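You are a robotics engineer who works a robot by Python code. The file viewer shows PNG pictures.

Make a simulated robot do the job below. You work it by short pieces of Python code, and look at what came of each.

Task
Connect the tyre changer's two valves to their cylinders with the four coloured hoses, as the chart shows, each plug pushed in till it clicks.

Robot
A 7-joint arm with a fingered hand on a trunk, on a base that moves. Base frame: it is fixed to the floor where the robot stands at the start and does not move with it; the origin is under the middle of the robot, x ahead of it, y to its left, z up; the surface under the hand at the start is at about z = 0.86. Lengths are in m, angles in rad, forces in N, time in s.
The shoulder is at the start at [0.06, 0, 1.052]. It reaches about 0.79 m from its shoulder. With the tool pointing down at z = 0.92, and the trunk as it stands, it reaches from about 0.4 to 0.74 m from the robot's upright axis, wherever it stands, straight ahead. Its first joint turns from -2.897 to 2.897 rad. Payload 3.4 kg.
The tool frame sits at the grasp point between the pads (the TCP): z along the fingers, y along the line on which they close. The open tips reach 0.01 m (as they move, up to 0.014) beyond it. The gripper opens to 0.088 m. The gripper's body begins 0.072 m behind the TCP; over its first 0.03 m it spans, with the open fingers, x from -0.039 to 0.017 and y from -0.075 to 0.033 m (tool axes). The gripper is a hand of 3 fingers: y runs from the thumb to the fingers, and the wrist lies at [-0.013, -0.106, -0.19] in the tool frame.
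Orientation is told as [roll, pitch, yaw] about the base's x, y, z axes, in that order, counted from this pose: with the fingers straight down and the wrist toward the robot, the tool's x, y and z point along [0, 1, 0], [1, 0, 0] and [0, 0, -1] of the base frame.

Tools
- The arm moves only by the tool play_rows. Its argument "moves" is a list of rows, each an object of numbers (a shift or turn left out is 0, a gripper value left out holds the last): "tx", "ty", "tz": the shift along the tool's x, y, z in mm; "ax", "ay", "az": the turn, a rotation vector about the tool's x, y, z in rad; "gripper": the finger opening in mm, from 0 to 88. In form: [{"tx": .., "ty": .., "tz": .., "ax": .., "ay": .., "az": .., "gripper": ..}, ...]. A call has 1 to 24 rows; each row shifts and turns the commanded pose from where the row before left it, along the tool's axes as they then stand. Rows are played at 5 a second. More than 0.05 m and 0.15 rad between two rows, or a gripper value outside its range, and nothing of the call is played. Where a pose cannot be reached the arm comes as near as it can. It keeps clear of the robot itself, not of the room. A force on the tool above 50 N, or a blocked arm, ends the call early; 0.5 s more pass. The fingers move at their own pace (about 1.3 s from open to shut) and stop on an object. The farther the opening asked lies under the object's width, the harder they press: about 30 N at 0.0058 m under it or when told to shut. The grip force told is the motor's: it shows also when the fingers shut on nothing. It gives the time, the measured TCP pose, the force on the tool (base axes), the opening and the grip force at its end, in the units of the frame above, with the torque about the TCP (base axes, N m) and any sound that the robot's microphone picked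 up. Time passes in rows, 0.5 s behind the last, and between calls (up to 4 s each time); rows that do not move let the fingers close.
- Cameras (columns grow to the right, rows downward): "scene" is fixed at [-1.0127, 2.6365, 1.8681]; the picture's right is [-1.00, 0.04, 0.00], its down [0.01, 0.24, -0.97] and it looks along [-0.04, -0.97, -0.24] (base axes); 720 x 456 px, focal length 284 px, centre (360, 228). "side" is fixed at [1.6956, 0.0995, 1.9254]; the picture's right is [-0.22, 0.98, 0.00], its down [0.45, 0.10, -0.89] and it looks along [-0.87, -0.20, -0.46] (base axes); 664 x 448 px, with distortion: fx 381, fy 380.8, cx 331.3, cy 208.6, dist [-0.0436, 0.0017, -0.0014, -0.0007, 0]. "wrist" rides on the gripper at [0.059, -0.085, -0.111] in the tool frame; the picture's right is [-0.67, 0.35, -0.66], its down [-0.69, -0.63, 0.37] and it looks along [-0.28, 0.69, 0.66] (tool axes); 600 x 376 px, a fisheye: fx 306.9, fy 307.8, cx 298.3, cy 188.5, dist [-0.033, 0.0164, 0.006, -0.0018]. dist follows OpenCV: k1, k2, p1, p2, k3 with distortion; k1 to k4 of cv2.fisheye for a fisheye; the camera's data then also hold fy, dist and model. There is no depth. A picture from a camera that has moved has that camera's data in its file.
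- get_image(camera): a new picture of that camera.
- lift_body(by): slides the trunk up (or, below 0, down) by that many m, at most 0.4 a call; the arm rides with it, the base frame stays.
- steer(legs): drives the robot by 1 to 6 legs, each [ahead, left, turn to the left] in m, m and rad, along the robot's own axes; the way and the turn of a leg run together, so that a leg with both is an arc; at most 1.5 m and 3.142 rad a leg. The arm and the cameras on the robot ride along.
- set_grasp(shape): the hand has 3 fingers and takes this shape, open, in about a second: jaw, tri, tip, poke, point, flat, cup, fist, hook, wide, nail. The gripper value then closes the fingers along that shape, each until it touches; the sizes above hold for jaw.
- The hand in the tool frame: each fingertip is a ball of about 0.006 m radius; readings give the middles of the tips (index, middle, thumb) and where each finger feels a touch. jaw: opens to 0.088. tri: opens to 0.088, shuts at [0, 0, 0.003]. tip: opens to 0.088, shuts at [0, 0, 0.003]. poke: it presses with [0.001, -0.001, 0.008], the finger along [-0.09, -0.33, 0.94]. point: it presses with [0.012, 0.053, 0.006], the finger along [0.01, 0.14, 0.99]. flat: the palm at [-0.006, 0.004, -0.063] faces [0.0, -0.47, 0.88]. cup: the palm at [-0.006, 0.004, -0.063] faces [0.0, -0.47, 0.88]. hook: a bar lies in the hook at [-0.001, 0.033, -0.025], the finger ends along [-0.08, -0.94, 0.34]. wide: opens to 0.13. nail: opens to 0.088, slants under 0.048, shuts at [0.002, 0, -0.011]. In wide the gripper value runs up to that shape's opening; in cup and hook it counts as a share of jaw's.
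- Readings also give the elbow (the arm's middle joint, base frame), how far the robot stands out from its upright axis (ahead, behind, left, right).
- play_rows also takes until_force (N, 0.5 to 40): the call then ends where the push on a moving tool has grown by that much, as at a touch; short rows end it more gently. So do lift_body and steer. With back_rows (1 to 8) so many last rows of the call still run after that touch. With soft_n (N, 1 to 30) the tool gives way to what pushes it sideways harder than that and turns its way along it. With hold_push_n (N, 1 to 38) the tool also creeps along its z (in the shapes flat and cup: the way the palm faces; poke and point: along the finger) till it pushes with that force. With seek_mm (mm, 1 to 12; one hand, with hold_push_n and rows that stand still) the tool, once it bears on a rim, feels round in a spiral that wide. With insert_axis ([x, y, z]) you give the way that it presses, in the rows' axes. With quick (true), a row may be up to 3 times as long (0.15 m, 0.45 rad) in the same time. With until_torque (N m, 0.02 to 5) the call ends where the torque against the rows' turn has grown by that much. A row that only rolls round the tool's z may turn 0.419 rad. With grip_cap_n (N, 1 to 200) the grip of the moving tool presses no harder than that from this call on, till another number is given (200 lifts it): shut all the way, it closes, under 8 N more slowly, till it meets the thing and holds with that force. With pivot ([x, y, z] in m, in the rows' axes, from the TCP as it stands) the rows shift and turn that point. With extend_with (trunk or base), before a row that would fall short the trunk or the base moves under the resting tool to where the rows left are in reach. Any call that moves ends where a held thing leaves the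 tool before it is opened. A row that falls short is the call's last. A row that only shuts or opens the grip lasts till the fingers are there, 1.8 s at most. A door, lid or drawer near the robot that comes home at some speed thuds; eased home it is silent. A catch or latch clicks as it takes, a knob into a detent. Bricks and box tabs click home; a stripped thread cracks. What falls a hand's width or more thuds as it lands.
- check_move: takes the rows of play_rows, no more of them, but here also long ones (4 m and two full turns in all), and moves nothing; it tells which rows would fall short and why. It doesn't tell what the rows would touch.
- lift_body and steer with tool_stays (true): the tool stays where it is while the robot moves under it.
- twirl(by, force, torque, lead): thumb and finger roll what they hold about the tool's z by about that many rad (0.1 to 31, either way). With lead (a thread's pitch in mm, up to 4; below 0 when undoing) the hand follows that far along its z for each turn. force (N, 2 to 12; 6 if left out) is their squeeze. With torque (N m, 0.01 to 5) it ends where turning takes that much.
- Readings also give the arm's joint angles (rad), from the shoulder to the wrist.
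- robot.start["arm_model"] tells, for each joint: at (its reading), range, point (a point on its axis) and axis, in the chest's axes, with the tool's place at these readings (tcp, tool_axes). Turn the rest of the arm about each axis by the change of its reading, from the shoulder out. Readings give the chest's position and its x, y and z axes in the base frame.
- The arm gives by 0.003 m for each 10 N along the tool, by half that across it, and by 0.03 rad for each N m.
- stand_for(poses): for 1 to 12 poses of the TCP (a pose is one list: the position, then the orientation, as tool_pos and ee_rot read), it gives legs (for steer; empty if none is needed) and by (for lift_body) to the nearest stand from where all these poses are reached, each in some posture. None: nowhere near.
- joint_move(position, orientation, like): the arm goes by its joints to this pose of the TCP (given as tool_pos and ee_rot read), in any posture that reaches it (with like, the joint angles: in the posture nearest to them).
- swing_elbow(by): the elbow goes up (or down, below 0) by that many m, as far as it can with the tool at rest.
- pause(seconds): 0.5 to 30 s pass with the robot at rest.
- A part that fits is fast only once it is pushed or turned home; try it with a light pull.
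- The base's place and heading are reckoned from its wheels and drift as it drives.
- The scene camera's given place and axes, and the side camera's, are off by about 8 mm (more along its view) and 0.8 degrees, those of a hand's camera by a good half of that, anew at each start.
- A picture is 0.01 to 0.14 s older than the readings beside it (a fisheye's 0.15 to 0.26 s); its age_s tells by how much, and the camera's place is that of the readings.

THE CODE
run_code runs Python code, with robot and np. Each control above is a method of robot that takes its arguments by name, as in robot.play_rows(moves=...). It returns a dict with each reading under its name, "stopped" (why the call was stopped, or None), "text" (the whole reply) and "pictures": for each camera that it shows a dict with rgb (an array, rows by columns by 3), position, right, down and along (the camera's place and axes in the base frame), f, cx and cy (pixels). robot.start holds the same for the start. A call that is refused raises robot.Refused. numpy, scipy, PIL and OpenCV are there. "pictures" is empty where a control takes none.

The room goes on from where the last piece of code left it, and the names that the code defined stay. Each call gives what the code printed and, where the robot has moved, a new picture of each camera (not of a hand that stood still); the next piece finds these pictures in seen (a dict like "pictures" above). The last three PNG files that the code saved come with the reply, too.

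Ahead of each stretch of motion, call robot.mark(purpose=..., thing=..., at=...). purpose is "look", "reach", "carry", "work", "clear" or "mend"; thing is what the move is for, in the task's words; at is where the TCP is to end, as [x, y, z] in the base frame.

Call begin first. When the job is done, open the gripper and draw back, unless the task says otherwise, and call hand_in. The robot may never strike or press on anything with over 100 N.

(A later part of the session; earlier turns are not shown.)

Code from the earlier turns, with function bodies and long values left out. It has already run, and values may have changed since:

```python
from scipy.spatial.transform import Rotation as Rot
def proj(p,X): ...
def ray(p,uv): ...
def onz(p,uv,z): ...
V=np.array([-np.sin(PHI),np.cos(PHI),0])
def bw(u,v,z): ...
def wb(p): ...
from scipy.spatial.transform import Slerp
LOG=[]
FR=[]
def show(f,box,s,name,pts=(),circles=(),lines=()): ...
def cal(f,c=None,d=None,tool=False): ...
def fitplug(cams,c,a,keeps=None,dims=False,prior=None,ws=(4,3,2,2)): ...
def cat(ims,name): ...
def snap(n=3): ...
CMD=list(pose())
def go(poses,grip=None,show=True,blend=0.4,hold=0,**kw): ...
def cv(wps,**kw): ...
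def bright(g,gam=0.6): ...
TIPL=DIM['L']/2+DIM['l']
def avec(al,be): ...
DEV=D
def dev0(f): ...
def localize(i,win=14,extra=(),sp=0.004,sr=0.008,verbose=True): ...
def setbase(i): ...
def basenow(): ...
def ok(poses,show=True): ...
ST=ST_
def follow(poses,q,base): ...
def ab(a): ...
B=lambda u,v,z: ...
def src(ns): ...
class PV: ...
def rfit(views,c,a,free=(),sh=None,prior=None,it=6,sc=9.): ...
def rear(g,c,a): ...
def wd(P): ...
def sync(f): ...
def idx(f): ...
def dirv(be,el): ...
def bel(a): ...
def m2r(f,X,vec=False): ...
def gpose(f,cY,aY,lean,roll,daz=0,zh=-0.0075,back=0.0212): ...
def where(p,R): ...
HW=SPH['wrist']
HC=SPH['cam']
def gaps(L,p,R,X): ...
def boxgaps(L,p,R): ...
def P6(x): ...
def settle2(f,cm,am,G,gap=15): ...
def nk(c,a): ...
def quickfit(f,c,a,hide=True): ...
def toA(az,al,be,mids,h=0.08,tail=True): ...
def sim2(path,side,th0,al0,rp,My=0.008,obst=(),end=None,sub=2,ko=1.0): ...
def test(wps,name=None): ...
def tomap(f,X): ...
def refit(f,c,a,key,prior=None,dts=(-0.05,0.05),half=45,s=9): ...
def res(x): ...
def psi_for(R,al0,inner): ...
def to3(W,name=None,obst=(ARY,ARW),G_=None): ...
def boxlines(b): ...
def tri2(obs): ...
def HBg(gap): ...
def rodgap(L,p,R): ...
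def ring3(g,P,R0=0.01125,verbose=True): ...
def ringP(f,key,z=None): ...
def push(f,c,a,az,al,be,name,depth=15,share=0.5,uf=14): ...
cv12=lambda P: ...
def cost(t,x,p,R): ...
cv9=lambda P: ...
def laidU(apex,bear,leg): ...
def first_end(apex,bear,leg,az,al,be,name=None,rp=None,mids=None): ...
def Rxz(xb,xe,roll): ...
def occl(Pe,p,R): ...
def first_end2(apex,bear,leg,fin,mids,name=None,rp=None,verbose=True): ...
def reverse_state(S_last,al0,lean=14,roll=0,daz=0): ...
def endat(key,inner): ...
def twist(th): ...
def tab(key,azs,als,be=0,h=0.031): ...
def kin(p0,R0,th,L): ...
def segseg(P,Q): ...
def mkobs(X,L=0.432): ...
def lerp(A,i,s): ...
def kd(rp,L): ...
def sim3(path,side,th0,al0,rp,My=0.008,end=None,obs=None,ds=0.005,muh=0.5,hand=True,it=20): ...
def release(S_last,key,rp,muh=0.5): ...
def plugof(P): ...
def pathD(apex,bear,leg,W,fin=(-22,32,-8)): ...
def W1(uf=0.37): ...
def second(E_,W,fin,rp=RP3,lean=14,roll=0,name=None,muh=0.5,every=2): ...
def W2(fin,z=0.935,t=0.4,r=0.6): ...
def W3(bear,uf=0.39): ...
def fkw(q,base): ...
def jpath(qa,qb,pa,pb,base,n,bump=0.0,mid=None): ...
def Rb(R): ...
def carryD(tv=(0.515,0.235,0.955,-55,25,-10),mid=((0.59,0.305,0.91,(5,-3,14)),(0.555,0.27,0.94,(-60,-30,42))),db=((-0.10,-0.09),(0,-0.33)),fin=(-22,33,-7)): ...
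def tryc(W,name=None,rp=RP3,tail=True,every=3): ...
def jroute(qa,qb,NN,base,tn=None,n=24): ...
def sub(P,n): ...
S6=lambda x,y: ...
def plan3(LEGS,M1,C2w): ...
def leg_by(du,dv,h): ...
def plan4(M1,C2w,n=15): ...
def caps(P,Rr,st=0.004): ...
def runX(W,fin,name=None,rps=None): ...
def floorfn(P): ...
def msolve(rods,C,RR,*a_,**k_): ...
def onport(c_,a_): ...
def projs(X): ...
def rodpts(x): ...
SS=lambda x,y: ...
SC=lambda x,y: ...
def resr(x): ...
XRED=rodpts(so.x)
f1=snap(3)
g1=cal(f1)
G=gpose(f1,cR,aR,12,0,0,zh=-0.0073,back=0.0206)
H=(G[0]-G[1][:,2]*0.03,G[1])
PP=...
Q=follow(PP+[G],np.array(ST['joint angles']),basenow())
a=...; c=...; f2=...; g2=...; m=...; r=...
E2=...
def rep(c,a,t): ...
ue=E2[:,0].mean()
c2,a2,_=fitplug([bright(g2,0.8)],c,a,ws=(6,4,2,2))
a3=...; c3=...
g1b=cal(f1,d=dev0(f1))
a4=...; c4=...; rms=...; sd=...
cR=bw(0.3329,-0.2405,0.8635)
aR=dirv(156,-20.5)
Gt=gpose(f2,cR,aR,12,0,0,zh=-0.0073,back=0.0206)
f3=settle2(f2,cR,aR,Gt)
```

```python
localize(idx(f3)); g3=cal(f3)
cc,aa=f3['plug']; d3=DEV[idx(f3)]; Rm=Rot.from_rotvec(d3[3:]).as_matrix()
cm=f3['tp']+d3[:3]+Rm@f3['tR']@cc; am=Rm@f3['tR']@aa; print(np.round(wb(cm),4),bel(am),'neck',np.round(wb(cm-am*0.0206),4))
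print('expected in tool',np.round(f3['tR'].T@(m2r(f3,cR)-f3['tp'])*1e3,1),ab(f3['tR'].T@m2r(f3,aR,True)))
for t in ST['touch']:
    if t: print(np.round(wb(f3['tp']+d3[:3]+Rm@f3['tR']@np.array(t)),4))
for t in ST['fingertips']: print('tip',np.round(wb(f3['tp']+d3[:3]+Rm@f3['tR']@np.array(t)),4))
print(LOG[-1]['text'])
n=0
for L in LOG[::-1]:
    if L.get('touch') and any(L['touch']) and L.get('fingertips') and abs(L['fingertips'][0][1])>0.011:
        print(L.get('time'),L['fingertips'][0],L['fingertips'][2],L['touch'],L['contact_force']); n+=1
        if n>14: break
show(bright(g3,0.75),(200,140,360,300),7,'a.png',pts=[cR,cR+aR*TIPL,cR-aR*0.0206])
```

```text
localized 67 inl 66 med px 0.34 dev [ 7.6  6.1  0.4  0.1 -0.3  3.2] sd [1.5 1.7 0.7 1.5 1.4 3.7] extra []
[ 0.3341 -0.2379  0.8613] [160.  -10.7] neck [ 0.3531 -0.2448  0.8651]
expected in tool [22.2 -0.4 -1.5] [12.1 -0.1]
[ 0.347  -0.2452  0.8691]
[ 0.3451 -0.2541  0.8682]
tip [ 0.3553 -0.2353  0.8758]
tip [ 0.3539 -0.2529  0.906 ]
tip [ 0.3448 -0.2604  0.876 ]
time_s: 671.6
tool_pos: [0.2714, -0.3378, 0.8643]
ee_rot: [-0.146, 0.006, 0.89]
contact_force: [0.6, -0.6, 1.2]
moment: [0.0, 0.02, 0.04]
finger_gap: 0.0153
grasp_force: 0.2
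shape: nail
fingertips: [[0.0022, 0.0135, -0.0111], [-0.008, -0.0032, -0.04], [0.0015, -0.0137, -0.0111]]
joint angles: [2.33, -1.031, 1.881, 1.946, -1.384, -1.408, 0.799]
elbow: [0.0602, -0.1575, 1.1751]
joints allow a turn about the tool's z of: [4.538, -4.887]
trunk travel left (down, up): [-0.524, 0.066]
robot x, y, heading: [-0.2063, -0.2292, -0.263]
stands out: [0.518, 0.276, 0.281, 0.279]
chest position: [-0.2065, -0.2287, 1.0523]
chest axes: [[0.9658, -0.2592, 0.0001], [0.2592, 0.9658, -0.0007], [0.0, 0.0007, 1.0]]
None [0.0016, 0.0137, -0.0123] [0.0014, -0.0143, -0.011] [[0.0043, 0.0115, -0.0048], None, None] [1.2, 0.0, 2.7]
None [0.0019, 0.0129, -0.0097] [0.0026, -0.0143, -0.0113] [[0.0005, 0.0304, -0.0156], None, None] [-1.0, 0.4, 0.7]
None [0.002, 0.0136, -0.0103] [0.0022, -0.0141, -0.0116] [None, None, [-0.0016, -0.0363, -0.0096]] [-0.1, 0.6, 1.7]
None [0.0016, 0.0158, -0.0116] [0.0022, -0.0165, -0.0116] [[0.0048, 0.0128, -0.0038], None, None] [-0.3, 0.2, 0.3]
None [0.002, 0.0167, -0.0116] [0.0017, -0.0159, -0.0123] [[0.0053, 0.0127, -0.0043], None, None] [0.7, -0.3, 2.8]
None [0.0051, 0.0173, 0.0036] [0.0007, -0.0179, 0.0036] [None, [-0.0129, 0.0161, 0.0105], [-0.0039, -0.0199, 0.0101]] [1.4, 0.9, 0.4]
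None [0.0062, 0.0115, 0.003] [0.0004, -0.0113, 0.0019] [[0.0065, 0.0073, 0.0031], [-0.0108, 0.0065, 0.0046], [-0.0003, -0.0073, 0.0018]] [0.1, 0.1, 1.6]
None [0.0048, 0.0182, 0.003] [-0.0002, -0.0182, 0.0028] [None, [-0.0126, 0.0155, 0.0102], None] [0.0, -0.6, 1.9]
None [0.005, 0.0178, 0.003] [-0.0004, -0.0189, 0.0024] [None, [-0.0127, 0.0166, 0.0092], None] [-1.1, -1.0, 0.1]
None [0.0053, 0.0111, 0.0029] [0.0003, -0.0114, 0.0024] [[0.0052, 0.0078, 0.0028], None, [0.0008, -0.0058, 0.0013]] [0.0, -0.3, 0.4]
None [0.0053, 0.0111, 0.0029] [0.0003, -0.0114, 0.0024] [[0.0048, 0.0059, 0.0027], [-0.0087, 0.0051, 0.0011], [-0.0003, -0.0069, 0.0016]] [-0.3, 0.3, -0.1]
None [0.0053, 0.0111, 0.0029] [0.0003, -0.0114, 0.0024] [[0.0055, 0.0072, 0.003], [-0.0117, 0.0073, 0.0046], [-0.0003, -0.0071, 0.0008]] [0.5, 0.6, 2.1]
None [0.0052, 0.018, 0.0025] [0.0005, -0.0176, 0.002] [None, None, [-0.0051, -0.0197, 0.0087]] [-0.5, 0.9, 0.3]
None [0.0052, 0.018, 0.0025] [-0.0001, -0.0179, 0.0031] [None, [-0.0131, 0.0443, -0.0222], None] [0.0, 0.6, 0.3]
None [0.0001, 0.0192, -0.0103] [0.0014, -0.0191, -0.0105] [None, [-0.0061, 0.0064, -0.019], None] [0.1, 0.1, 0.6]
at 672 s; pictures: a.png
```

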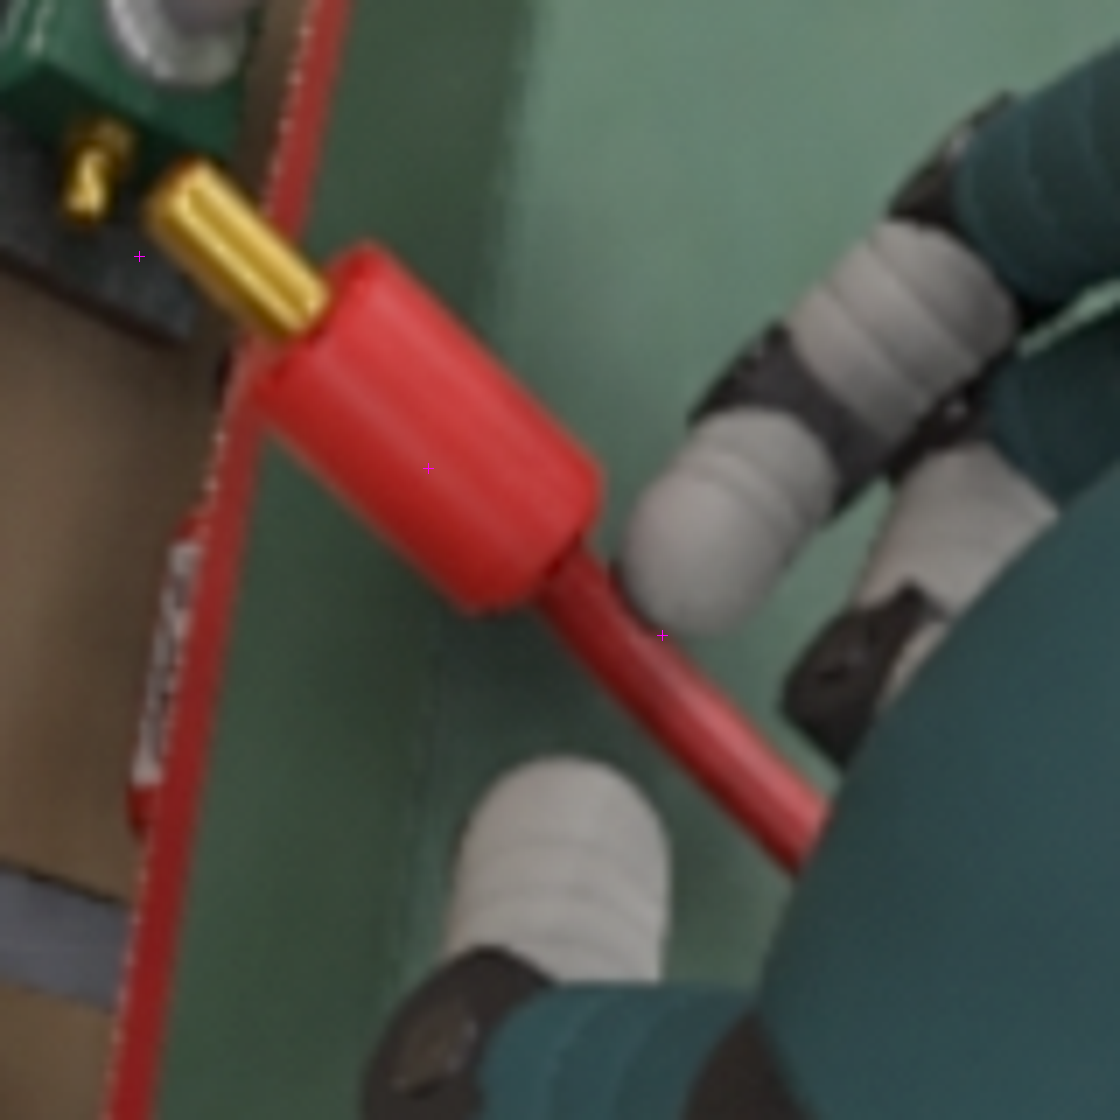

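```python
for i,F_ in enumerate(FR):
    st=F_.get('st'); 
    if st and 'plug' in F_ and st.get('shape')=='nail' and st['finger_gap']>0.011:
        c_,a_=F_['plug']; 
        nx=FR[i+1] if i+1<len(FR) else None
        print(i,'gap',st['finger_gap'],np.round(c_*1e3,1),ab(a_),nk(c_,a_)[0],'touch',st['touch'],st['contact_force'],'-> ',(np.round(nx['plug'][0]*1e3,1),ab(nx['plug'][1]),nk(*nx['plug']),nx['st']['touch']) if nx is not None and 'plug' in nx else None)
print([ (L['touch']) for L in LOG[-3:]])
r=robot.get_image(camera='wrist'); print([k for k in r]); print(r['text'][:600])
```

```text
109 gap 0.0201 [21.3 -0.6 -2.2] [17.1  1.1] [ 2.5 -0.9 -8. ] touch [[0.0053, 0.0022, -0.0041], None, None] [0.6, -0.2, 0.6] ->  (array([21.9, -4.8, -3.3]), array([15.5, -3.2]), (array([ 2.5, -3.7, -8.7]), 2.47), [[0.0053, 0.0022, -0.0041], None, None])
128 gap 0.0181 [22.5 -0.  -1.7] [21.8  3.5] [ 2.5 -1.3 -9.7] touch [[0.0073, 0.0023, -0.0044], None, [0.0066, -0.0056, -0.0051]] [0.2, -1.0, 0.6] ->  None
154 gap 0.0147 [24.7 -6.4 -4.2] [19.8 -7.3] [  2.5  -3.3 -12.2] touch [None, None, [-0.0016, -0.0363, -0.0096]] [-0.1, 0.6, 1.7] ->  (array([25.2, -6.2, -3.6]), array([16.4, -9.6]), (array([  2.5,  -2.2, -10.3]), 4.69), [None, None, [-0.0016, -0.0363, -0.0096]])
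172 gap 0.0169 [22.5 -0.1 -3.6] [15.8  1.6] [ 2.5 -0.7 -9.2] touch [[0.0056, 0.0033, -0.0046], None, [0.0062, -0.0049, -0.0056]] [-0.4, 1.0, 0.8] ->  (array([21.7, -3.6, -0.6]), array([18. , -0.9]), (array([ 2.5, -3.3, -6.9]), 1.69), [[0.0056, 0.0033, -0.0046], None, [0.0062, -0.0049, -0.0056]])
176 gap 0.0148 [21.6  6.5 -4.8] [12.2 14.3] [ 2.5  1.5 -9. ] touch [[0.0056, 0.0033, -0.0046], None, [0.0062, -0.0049, -0.0056]] [-0.6, 0.0, 0.6] ->  (array([21.8, -1.4, -4.3]), array([16.4,  0.5]), (array([  2.5,  -1.6, -10. ]), 4.94), [[0.0056, 0.0033, -0.0046], None, [0.0062, -0.0049, -0.0056]])
191 gap 0.0147 [-35.3 168.8 256.3] [ 8.1 -3.9] [  2.5 166.2 261.7] touch [[0.0005, 0.0304, -0.0156], None, None] [-1.0, 0.4, 0.7] ->  (array([22.4,  5.6, -1.2]), array([19.7, 13.7]), (array([ 2.5,  0.5, -8.4]), 5.57), [[0.0005, 0.0304, -0.0156], None, None])
192 gap 0.0112 [22.4  5.6 -1.2] [19.7 13.7] [ 2.5  0.5 -8.4] touch [[0.0005, 0.0304, -0.0156], None, None] [0.0, 1.0, 0.6] ->  (array([23.9,  0.7, -4.2]), array([9.7, 5.4]), (array([ 2.5, -1.4, -7.8]), 3.78), [[0.0005, 0.0304, -0.0156], None, None])
210 gap 0.0147 [24.1 -1.3 -3.4] [13.1  0.1] [ 2.5 -1.4 -8.4] touch [[0.0067, 0.0031, -0.0038], None, None] [-0.2, -0.2, 0.7] ->  (array([25. , -4.9, -5.4]), array([ 7.8, -6. ]), (array([ 2.5, -2.5, -8.5]), 3.31), [[0.0067, 0.0031, -0.0038], None, None])
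232 gap 0.0153 [22.5  2.5  0.7] [ 2.3 -4. ] [ 2.5  3.9 -0.2] touch [[0.0067, 0.0011, -0.0049], None, [0.0049, -0.0078, -0.0037]] [0.6, -0.6, 1.2] ->  None
Traceback (most recent call last):
  File "code450", line 7, in <module>
    print([ (L['touch']) for L in LOG[-3:]])
             ~^^^^^^^^^
KeyError: 'touch'
at 672 s; pictures: none, as the robot has not moved
```

```python
ims=[]
for i in (109,210,211,232):
    F_=FR[i]; g_=bright(cal(F_,tool=True),0.75); c_,a_=F_['plug']; st=F_['st']
    ims.append(show(g_,(225,160,345,290),4,None,pts=[np.array(st['fingertips'][0]),np.array(st['fingertips'][2]),c_+a_*(0.0025-c_[0])/a_[0]],lines=[[c_+a_*t for t in np.linspace(-0.035,0.025,10)]]))
cat(ims,'a.png')
show(bright(g3,0.7),(255,190,335,280),14,'b.png')
```

```text
at 672 s; pictures: a.png, b.png
```

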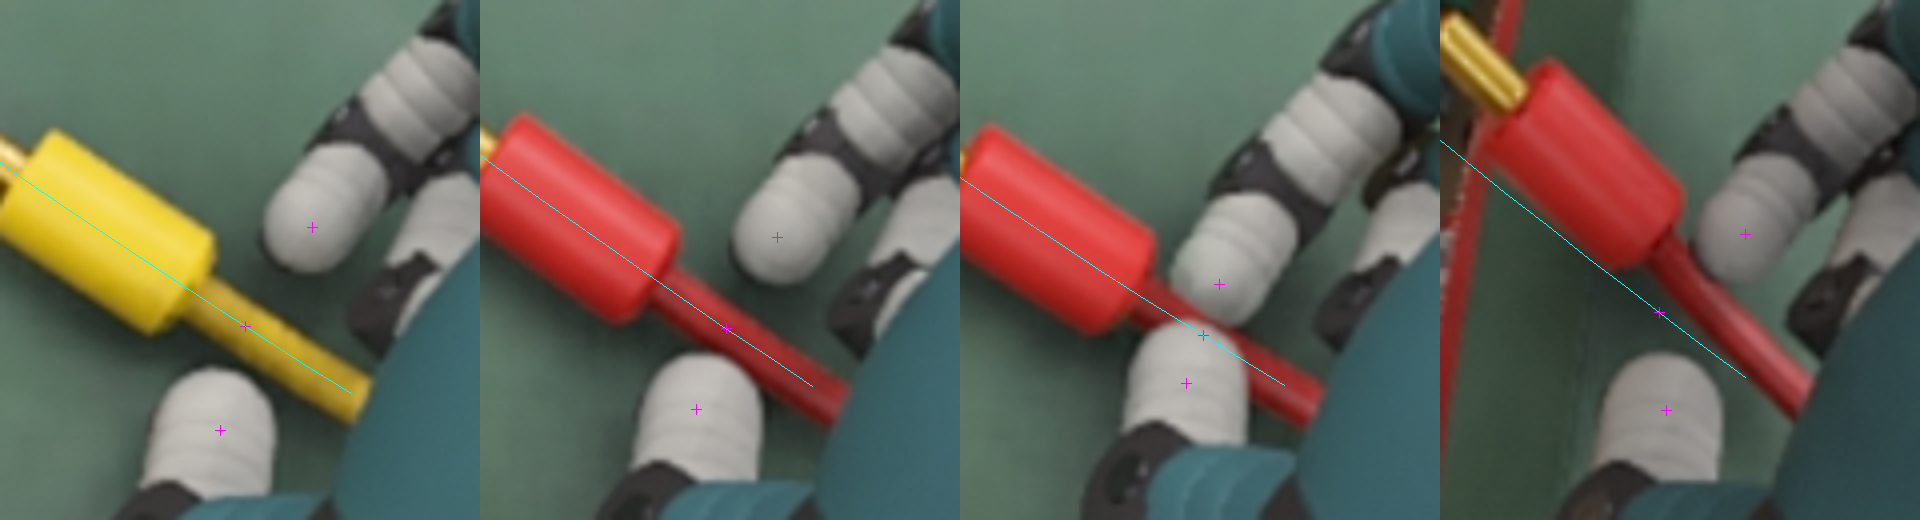

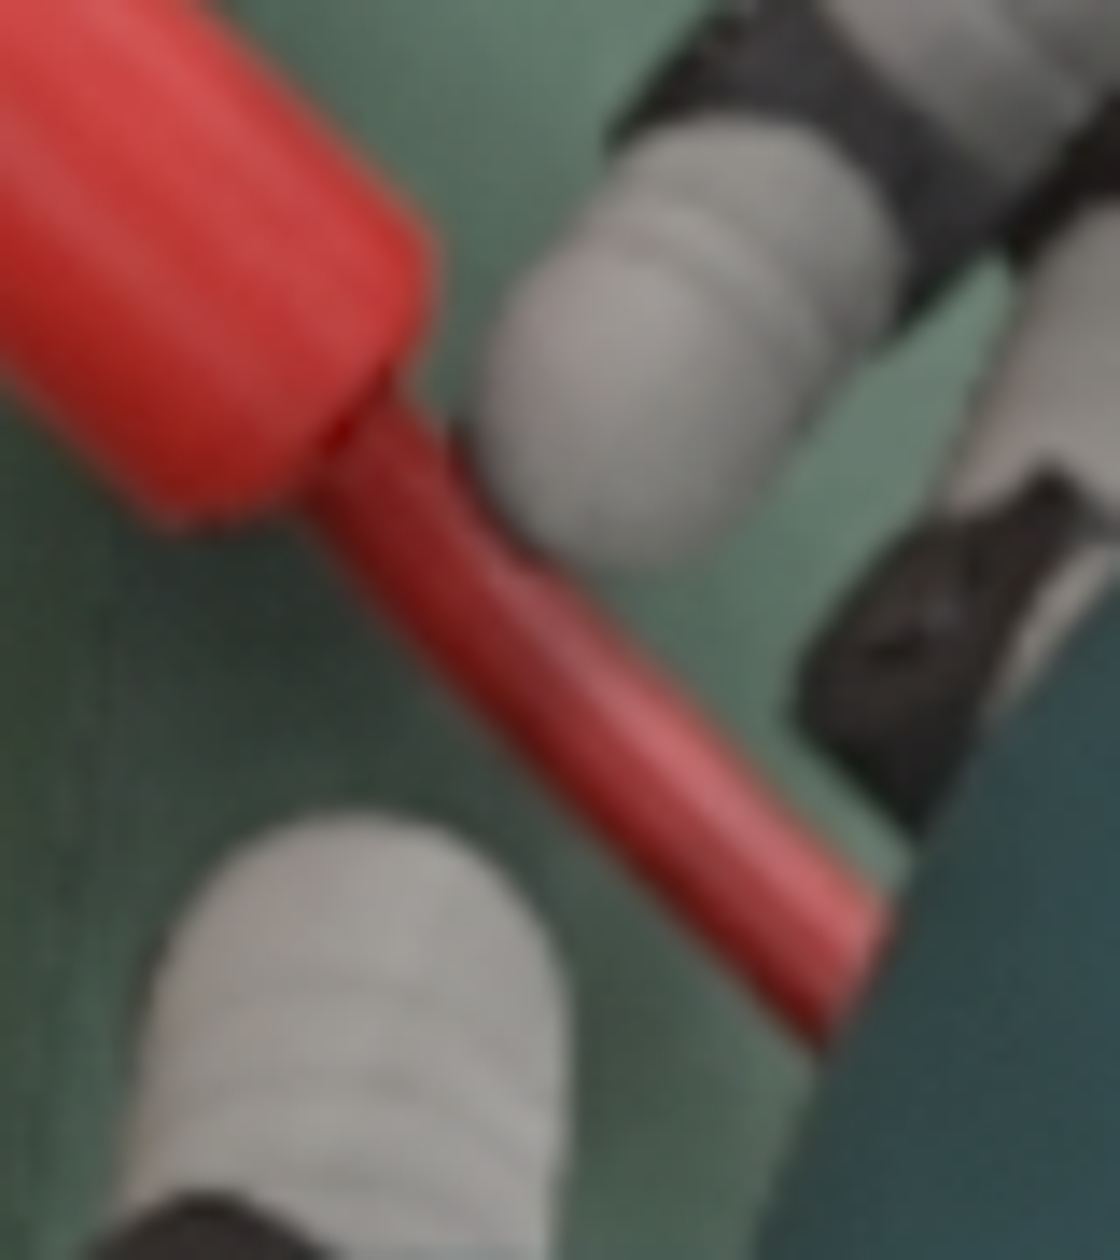

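```python
gt=cal(f3,tool=True)
uvc=np.array([200+428/7,140+425/7])-.43; uvt=np.array([200+172/7,140+187/7])-.43
dc=np.linalg.norm(cc-gt['position']); c0=gt['position']+ray(gt,uvc)*dc
dt_=ray(gt,uvt); ts=np.linspace(0.12,0.17,500); e=np.abs(np.linalg.norm(gt['position']+ts[:,None]*dt_-c0,axis=1)-TIPL); t=ts[np.argmin(e+ (ts>dc)*1)]; a0=gt['position']+t*dt_-c0; a0/=np.linalg.norm(a0); print(np.round(c0*1e3,1),ab(a0))
c5,a5,_=fitplug([bright(gt,0.8)],c0,a0,ws=(5,4,2,2)); print(np.round(c5*1e3,1),ab(a5),nk(c5,a5))
c5,a5=quickfit(f3,c5,a5,hide=False)
cm=f3['tp']+d3[:3]+Rm@f3['tR']@c5; am=Rm@f3['tR']@a5; print(np.round(wb(cm),4),bel(am),'neck',np.round(wb(cm-am*0.0206),4))
show(bright(gt,0.75),(200,140,360,300),7,'a.png',pts=[c5,c5+a5*TIPL,c5-a5*0.0206],lines=[[c5+a5*t for t in np.linspace(-0.035,0.025,10)]])
```

```text
[22.8  9.4 -4.7] [-8.9 -8.8]
fit n [54] rms px 0.31 sd mm/mrad [ 0.1  0.3  0.4 21.7 26.8]
[22.3 10.4 -2.5] [-5.5 -2.7] (array([ 2.5, 11.3, -0.6]), 9.26)
fit n [54] rms px 0.31 sd mm/mrad [ 0.1  0.3  0.4 21.  26.7]
plug [22.8  8.7 -4.4] [-3.5 -2.6] (array([ 2.5,  9.6, -3.1]), 9.48) rms 2.7
[ 0.3356 -0.2318  0.8662] [158.5  -4.9] neck [ 0.3547 -0.2393  0.8679]
at 672 s; pictures: a.png
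```

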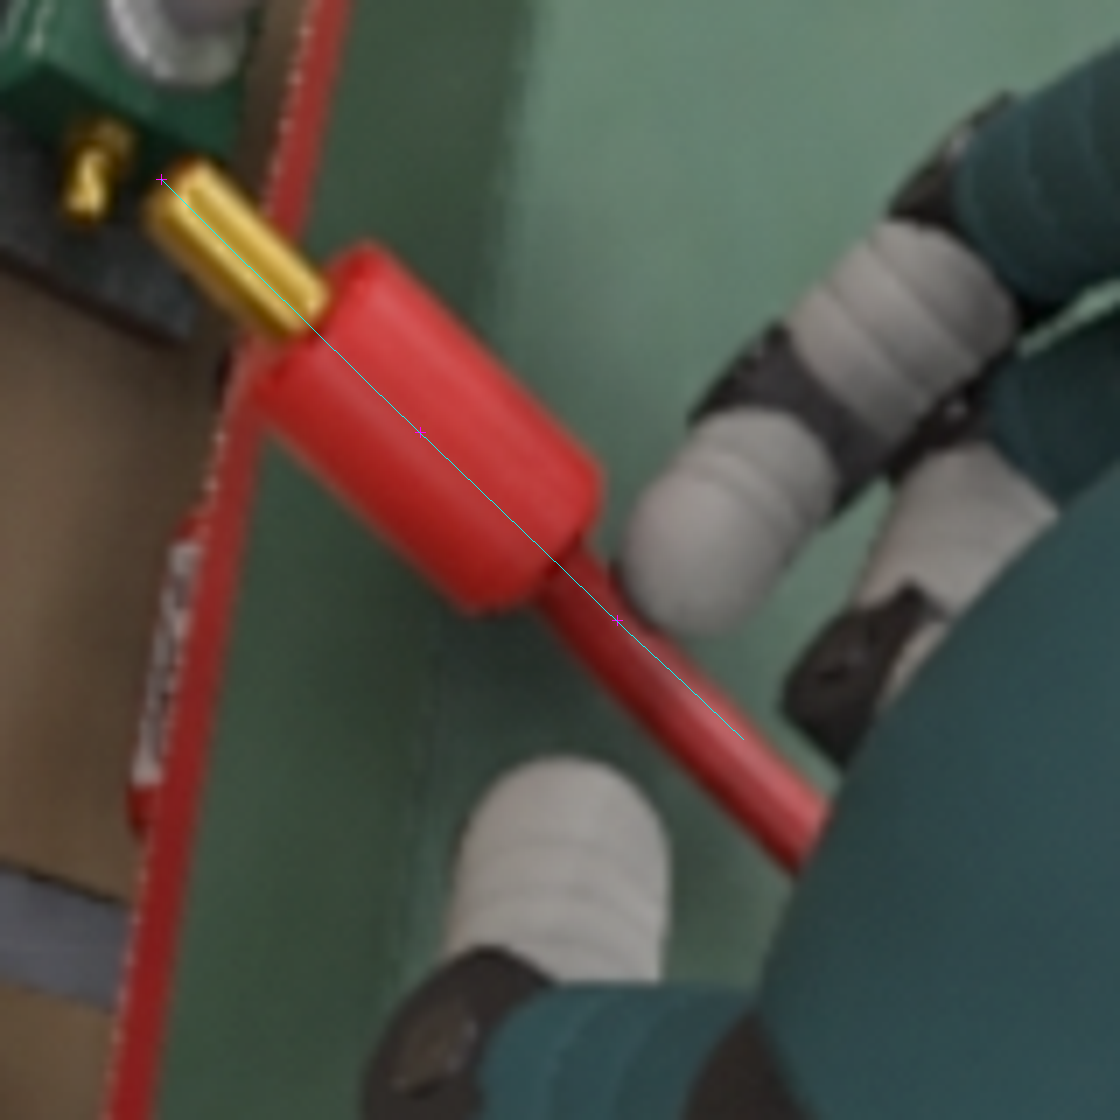

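```python
sync(f3); p,R=CMD
robot.mark(purpose='mend',thing='red hose, free plug',at=[float(x) for x in p+R@np.array([0,0.008,0])])
PP=[(p+R@np.array([0,0.0005,-0.005]),R),(p+R@np.array([0,0.003,-0.011]),R),(p+R@np.array([0,0.007,-0.016]),R)]
r=go(PP,grip=[15,17,19],show=False); print(r['stopped'],r['contact_force'],r.get('touch'))
f4=snap(3); localize(idx(f4)); g4=cal(f4)
show(bright(g4,0.75),(180,140,360,310),7,'a.png',pts=[cm,cm+am*TIPL,cR,cR+aR*TIPL])
```

```text
at [ 0.2735 -0.3294  0.8797] off mm [ 0.2  0.6 -1. ] rot [-0.001  0.001  0.001]
None [-0.2, 1.1, 0.4] None
localized 68 inl 66 med px 0.34 dev [ 5.9  5.2 -0.1 -0.1  0.6  2. ] sd [1.4 2.  0.7 1.5 1.4 4. ] extra []
at 673 s; pictures: scene, wrist, side, a.png
```

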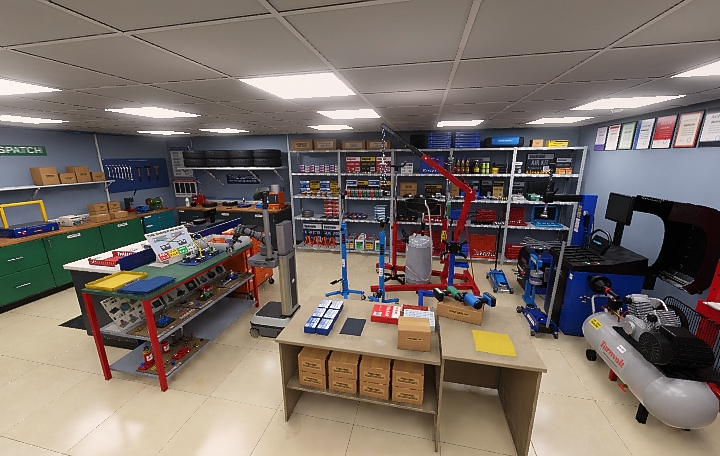

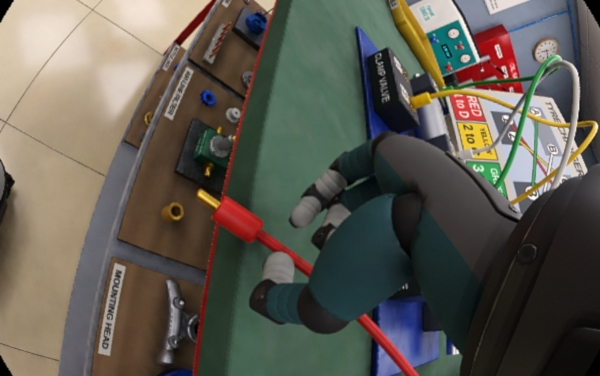

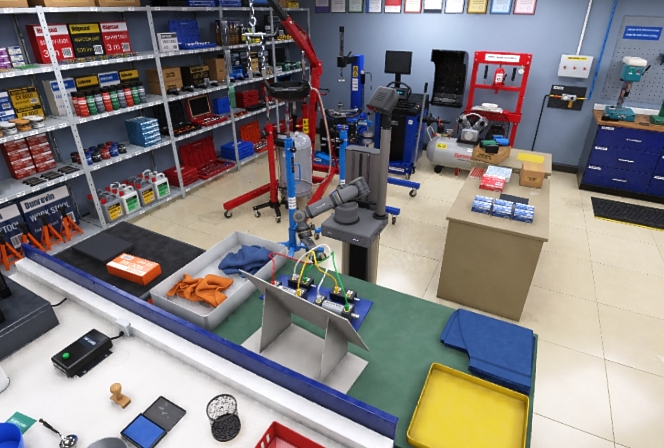

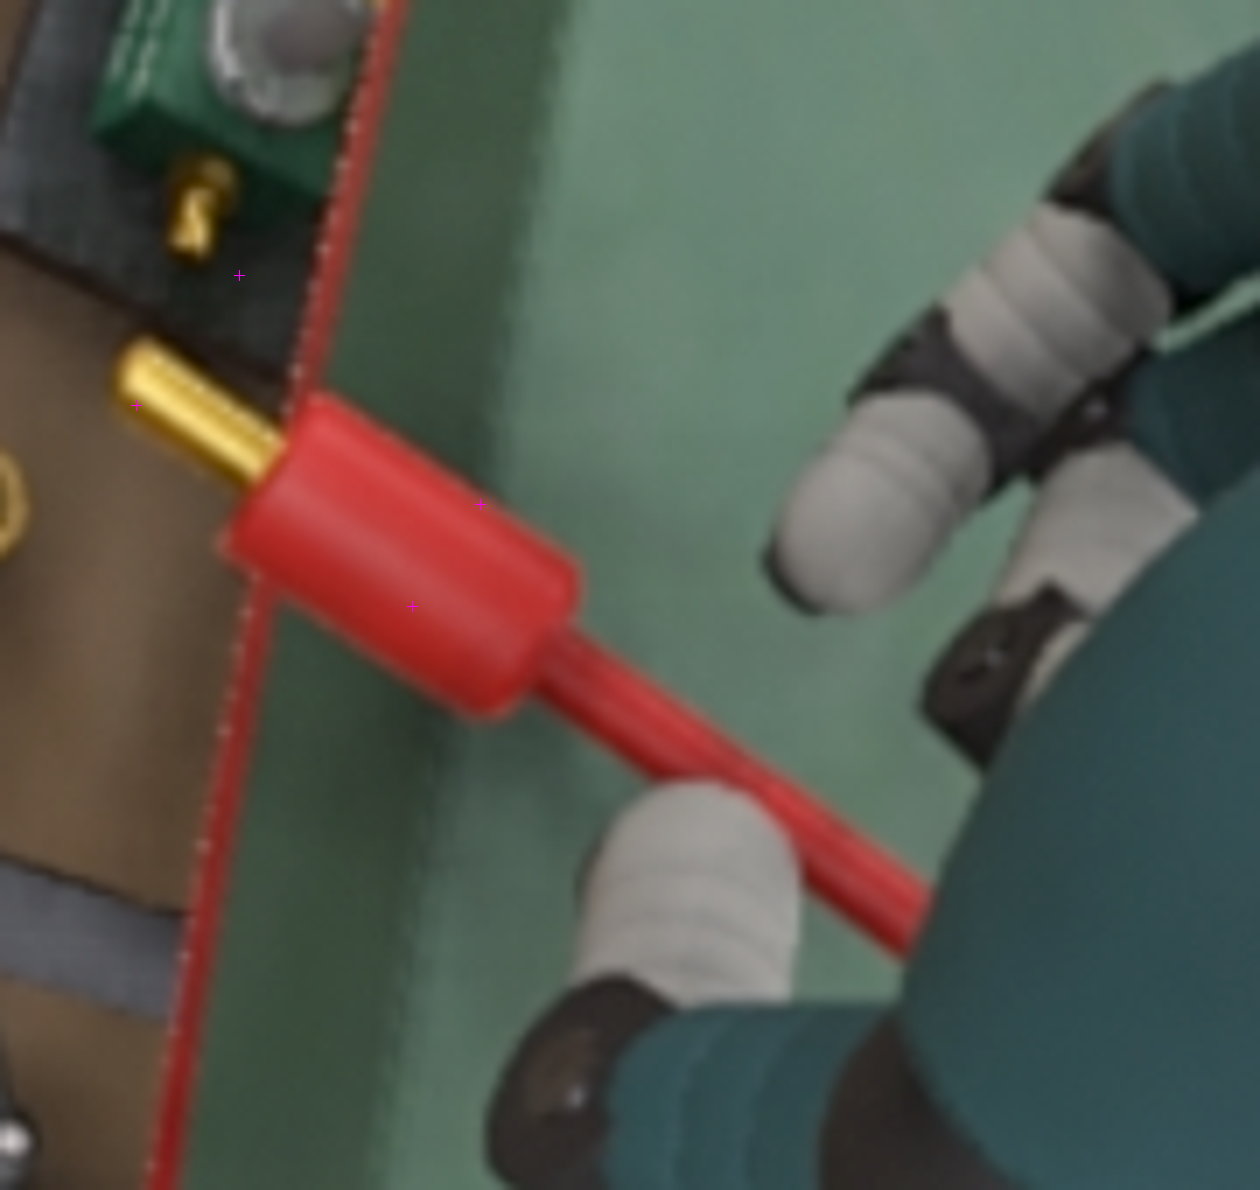

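```python
def fitt(F_,uvc,uvt,a_,dc=0.16):
    gt=cal(F_,tool=True); c0=gt['position']+ray(gt,np.array(uvc))*dc
    dt_=ray(gt,np.array(uvt)); T=c0+a_*TIPL; T=gt['position']+dt_*((T-gt['position'])@dt_); a0=(T-c0)/np.linalg.norm(T-c0)
    c5,a5,_=fitplug([bright(gt,0.8)],c0,a0,ws=(6,5,4,2,2)); print(np.round(c5*1e3,1),ab(a5),nk(c5,a5)); e=(c5,a5)
    return e,quickfit(F_,c5,a5,hide=False)
e4,r4=fitt(f4,(180+402/7-.43,140+553/7-.43),(180+128/7-.43,140+362/7-.43),avec(12,0))
def tomap(F_,c,a,d=None):
    d=DEV[idx(F_)] if d is None else d; Rm=Rot.from_rotvec(d[3:]).as_matrix(); return F_['tp']+d[:3]+Rm@F_['tR']@c,Rm@F_['tR']@a
for nm,F_,(c_,a_) in (('f4 edge',f4,e4),('f4 render',f4,r4),('f3',f3,f3['plug'])):
    for d_ in (None,dev0(F_)):
        cm_,am_=tomap(F_,c_,a_,d_); print(nm,np.round(wb(cm_),4),bel(am_),'neck',np.round(wb(cm_-am_*0.0206),4))
for nm,F_ in (('f2',f2),('f3',f3),('f4',f4)): print(nm,np.round(F_['tp'],4),F_['st']['tool_pos'],np.round(DEV[idx(F_)]*1e3,1))
gt=cal(f4,tool=True); c5,a5=r4
show(bright(gt,0.75),(180,140,440,376),5,'a.png',pts=[c5,c5+a5*TIPL,c5-a5*0.0206]+[np.array(t) for t in ST['fingertips']],lines=[[c5+a5*t for t in np.linspace(-0.09,0.025,20)]])
```

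```text
fit n [56] rms px 0.36 sd mm/mrad [ 0.1  0.4  0.7 35.  57.2]
[23.1  2.5 11. ] [11.6 -2. ] (array([2.5, 3.2, 6.8]), -1.71)
fit n [56] rms px 0.36 sd mm/mrad [ 0.1  0.4  0.7 34.8 57.2]
plug [22.9  2.7 11.6] [ 9.7 -4. ] (array([2.5, 4.2, 8.2]), -1.78) rms 2.5
f4 edge [ 0.3342 -0.2317  0.8653] [158.1 -20. ] neck [ 0.3521 -0.2389  0.8724]
f4 edge [ 0.3335 -0.2308  0.8654] [158.2 -20. ] neck [ 0.3514 -0.238   0.8724]
f4 render [ 0.3346 -0.2316  0.8648] [160.2 -18. ] neck [ 0.353  -0.2382  0.8711]
f4 render [ 0.3339 -0.2307  0.8648] [160.3 -18. ] neck [ 0.3523 -0.2373  0.8712]
f3 [ 0.3356 -0.2318  0.8662] [158.5  -4.9] neck [ 0.3547 -0.2393  0.8679]
f3 [ 0.3335 -0.2323  0.8658] [158.5  -4.9] neck [ 0.3526 -0.2398  0.8676]
f2 [ 0.2737 -0.3322  0.8885] [0.2723, -0.3311, 0.8879] [ 5.4  6.2  0.6  1.1 -0.3  3.9]
f3 [ 0.2707 -0.337   0.8649] [0.2714, -0.3378, 0.8643] [ 7.6  6.1  0.4  0.1 -0.3  3.2]
f4 [ 0.2735 -0.3294  0.8797] [0.2755, -0.3299, 0.88] [ 5.9  5.2 -0.1 -0.1  0.6  2. ]
at 673 s; pictures: a.png
```

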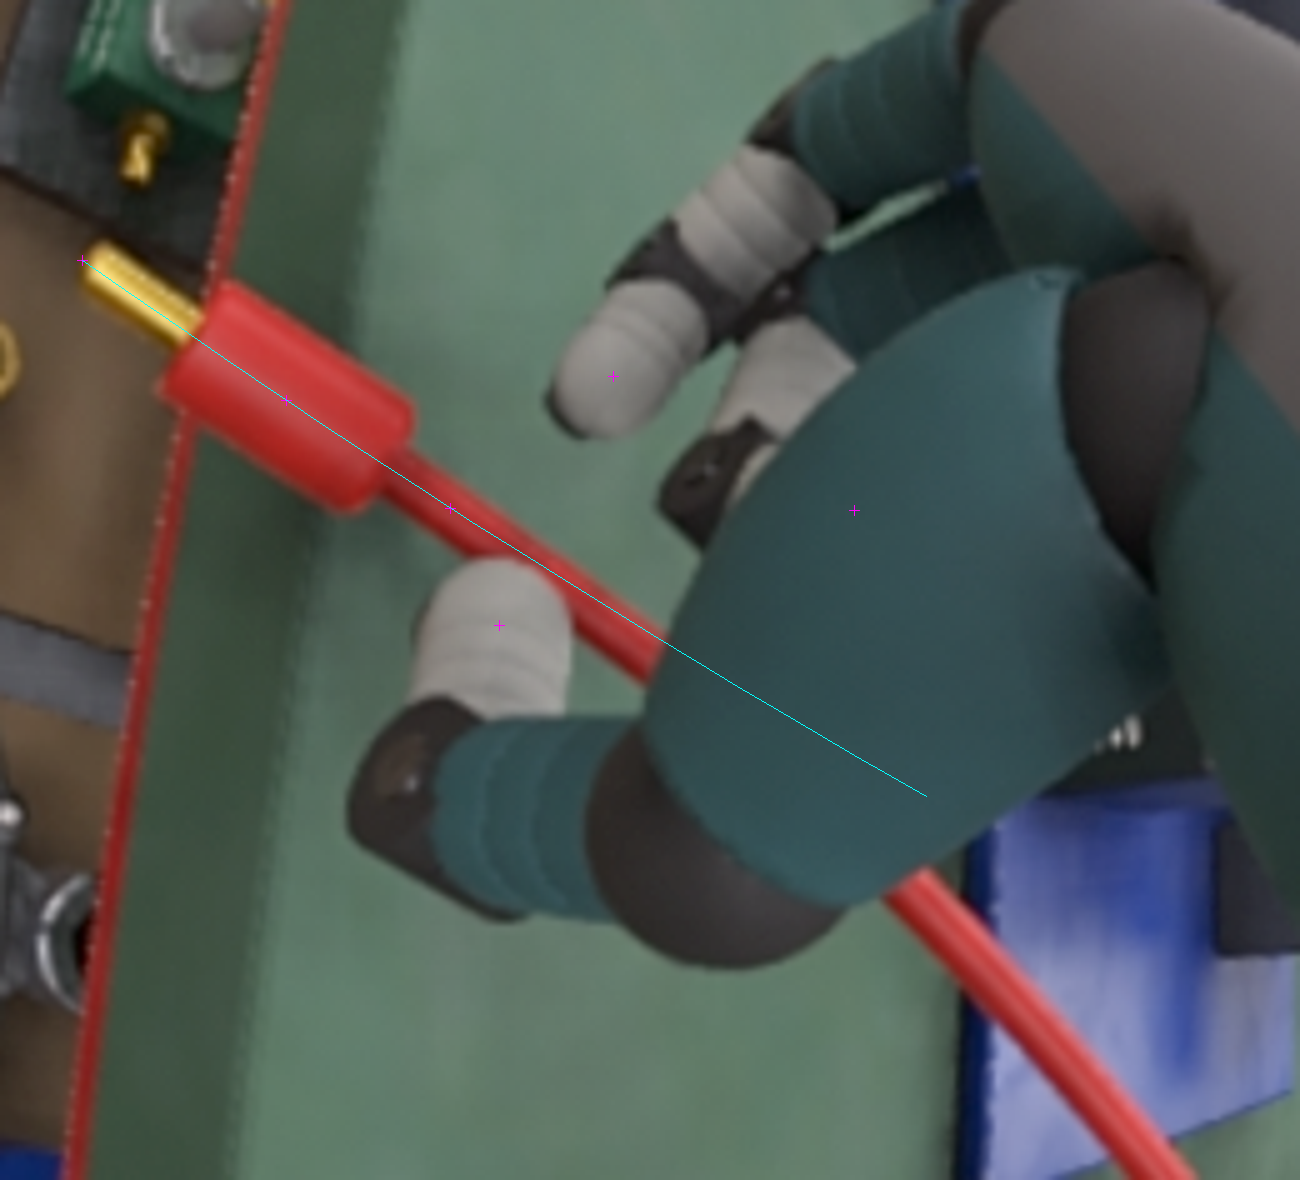

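```python
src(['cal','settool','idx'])
for F_ in (f2,f3,f4):
    c_=np.array([0.022,0,0.0]); cm_,_=tomap(F_,c_,c_); print(proj(cal(F_),cm_),proj(cal(F_,tool=True),c_),idx(F_),len(FR))
print(proj(g4,cm),proj(cal(f4),cm),wb(cm),proj(cal(f4),tomap(f4,*r4)[0]))
```

```text
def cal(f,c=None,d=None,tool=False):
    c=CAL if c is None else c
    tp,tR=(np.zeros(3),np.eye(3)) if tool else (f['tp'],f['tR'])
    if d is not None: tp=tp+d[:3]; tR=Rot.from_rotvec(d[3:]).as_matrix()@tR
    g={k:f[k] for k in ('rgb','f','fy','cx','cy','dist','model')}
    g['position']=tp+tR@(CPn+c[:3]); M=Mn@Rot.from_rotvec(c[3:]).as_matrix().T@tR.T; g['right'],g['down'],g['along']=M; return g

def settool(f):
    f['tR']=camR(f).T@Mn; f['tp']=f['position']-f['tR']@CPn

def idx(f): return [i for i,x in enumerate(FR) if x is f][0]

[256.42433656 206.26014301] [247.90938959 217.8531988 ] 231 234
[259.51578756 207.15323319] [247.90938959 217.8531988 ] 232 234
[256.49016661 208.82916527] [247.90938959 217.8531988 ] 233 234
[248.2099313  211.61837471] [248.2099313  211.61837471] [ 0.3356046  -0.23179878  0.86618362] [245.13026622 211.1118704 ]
at 673 s; pictures: none, as the robot has not moved
```

```python
ct=(e4[0]+r4[0])/2; at_=e4[1]+r4[1]; at_/=np.linalg.norm(at_)
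cR,aR=tomap(f4,ct,at_); print(wb(cR),bel(aR))
Gt=gpose(f4,cR,aR,12,0,0,zh=-0.0073,back=0.0206); print(np.round(f4['tR'].T@(Gt[0]-f4['tp'])*1e3,1),np.round(Rot.from_matrix(f4['tR'].T@Gt[1]).as_rotvec(),3))
robot.mark(purpose='reach',thing='red hose, free plug',at=[float(x) for x in Gt[0]])
f5=settle2(f4,cR,aR,Gt,gap=19); print(LOG[-1].get('touch'),LOG[-1]['fingertips'])
gt=cal(f5,tool=True); c5,a5=f5['plug']
show(bright(gt,0.75),(200,150,360,300),7,'a.png',pts=[c5,c5+a5*TIPL,c5-a5*0.0206],lines=[[c5+a5*t for t in np.linspace(-0.035,0.025,10)]])
```

```text
[ 0.33439714 -0.23164504  0.86504173] [159.1 -19. ]
[ 0.5  3.9 14.9] [-0.012  0.024 -0.056]
rows 3 [20, 13, 9]
at [ 0.278  -0.3268  0.8651] off mm [0.7 0.7 0.3] rot [-0.001  0.     0.   ]
None [-0.7, -0.3, 0.1]
fit n [57] rms px 0.37 sd mm/mrad [ 0.1  0.3  0.5 14.4 21.6]
[22.6 -1.5 -0.9] [15.   1.6] at nails [ 2.5 -2.1 -6.3] rms 2.4
None [[0.002, 0.0164, -0.0104], [-0.008, -0.0032, -0.04], [0.0022, -0.0158, -0.0118]]
at 674 s; pictures: scene, wrist, side, a.png
```

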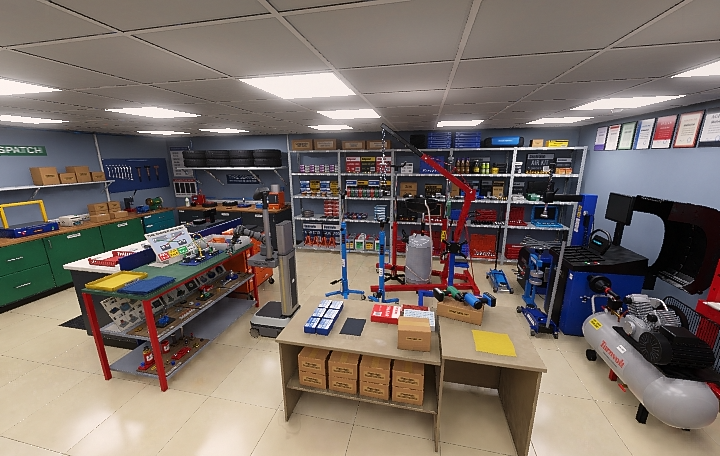

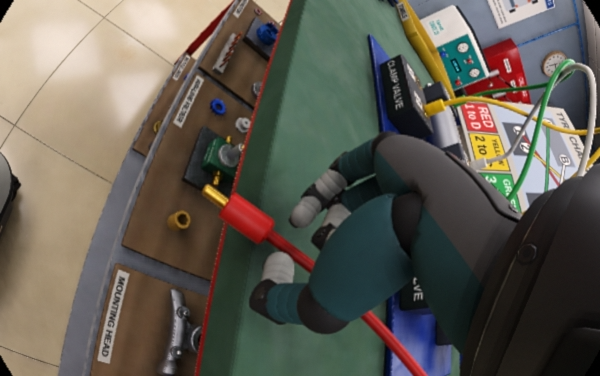

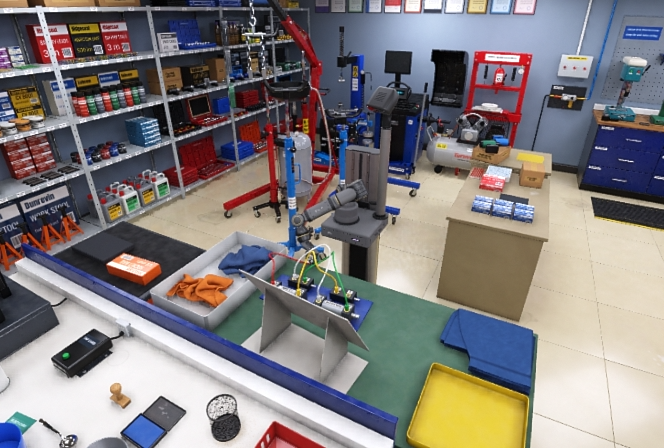

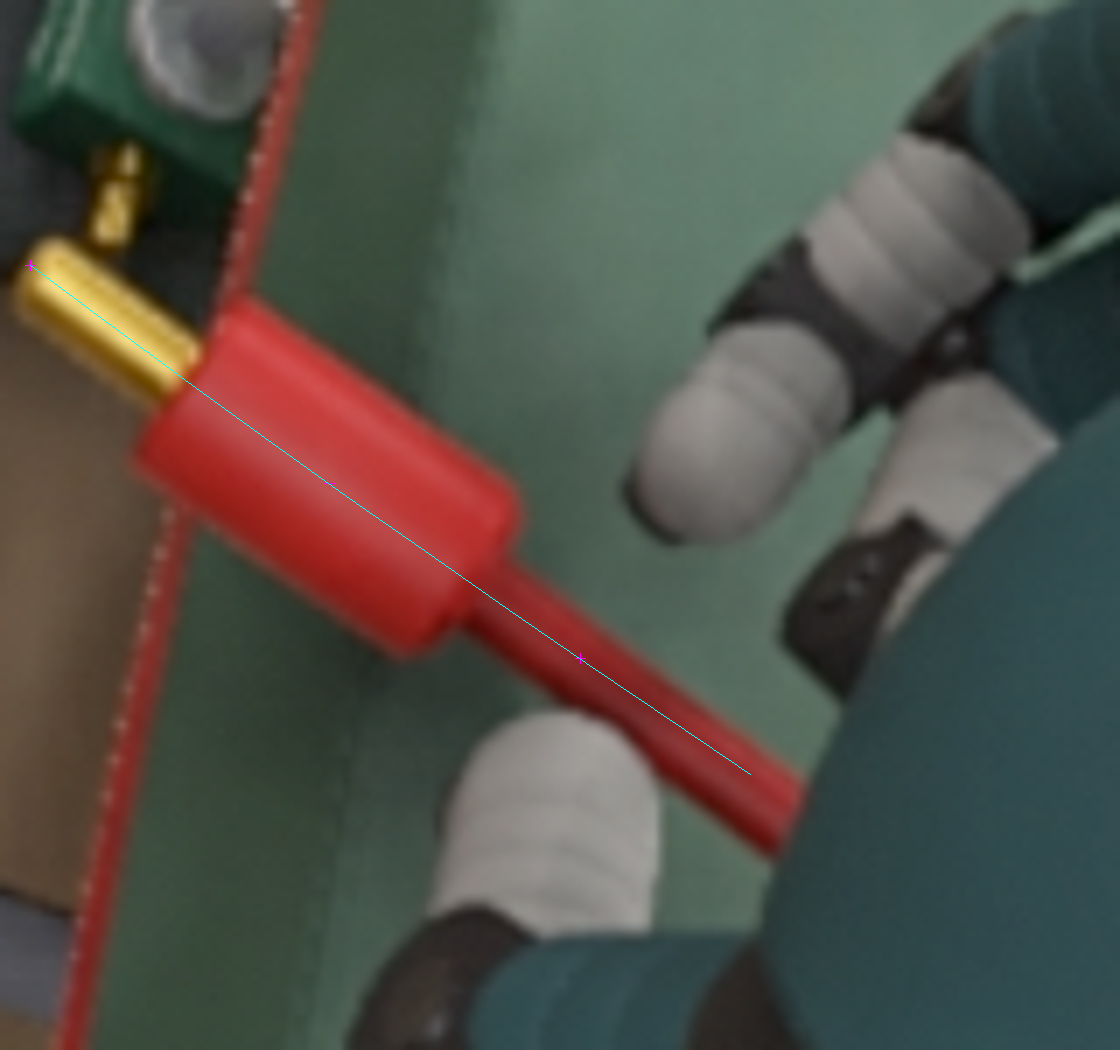

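```python
sync(f5); p,R=CMD
T=(p+R@np.array([0,-0.0013,0.0021]),R)
r=go([T,T,T],grip=[14,0,0],grip_cap_n=6,blend=0,show=False); print(r['stopped'],r['contact_force'],r.get('touch'),r['fingertips'],r['finger_gap'],r['grasp_force'])
f6=snap(3); c6,a6=quickfit(f6,*f5['plug'])
gt=cal(f6,tool=True)
show(bright(gt,0.75),(200,150,360,300),7,'a.png',pts=[c6,c6+a6*TIPL,c6-a6*0.0206],lines=[[c6+a6*t for t in np.linspace(-0.035,0.025,10)]])
```

```text
at [ 0.2778 -0.3294  0.8645] off mm [ 0.4 -1.3  1.4] rot [-0.    -0.001 -0.005]
None [0.1, -0.2, 0.5] None [[0.0023, 0.0054, -0.0091], [-0.0069, -0.0033, -0.0437], [0.0015, -0.0098, -0.0118]] 0.0 6.1
fit n [56] rms px 0.41 sd mm/mrad [ 0.1  0.4  0.5 33.4 52.2]
plug [22.5 -4.8 -3.5] [12.1 -6.3] (array([ 2.5, -2.5, -7.7]), 2.82) rms 2.6
at 676 s; pictures: scene, wrist, side, a.png
```

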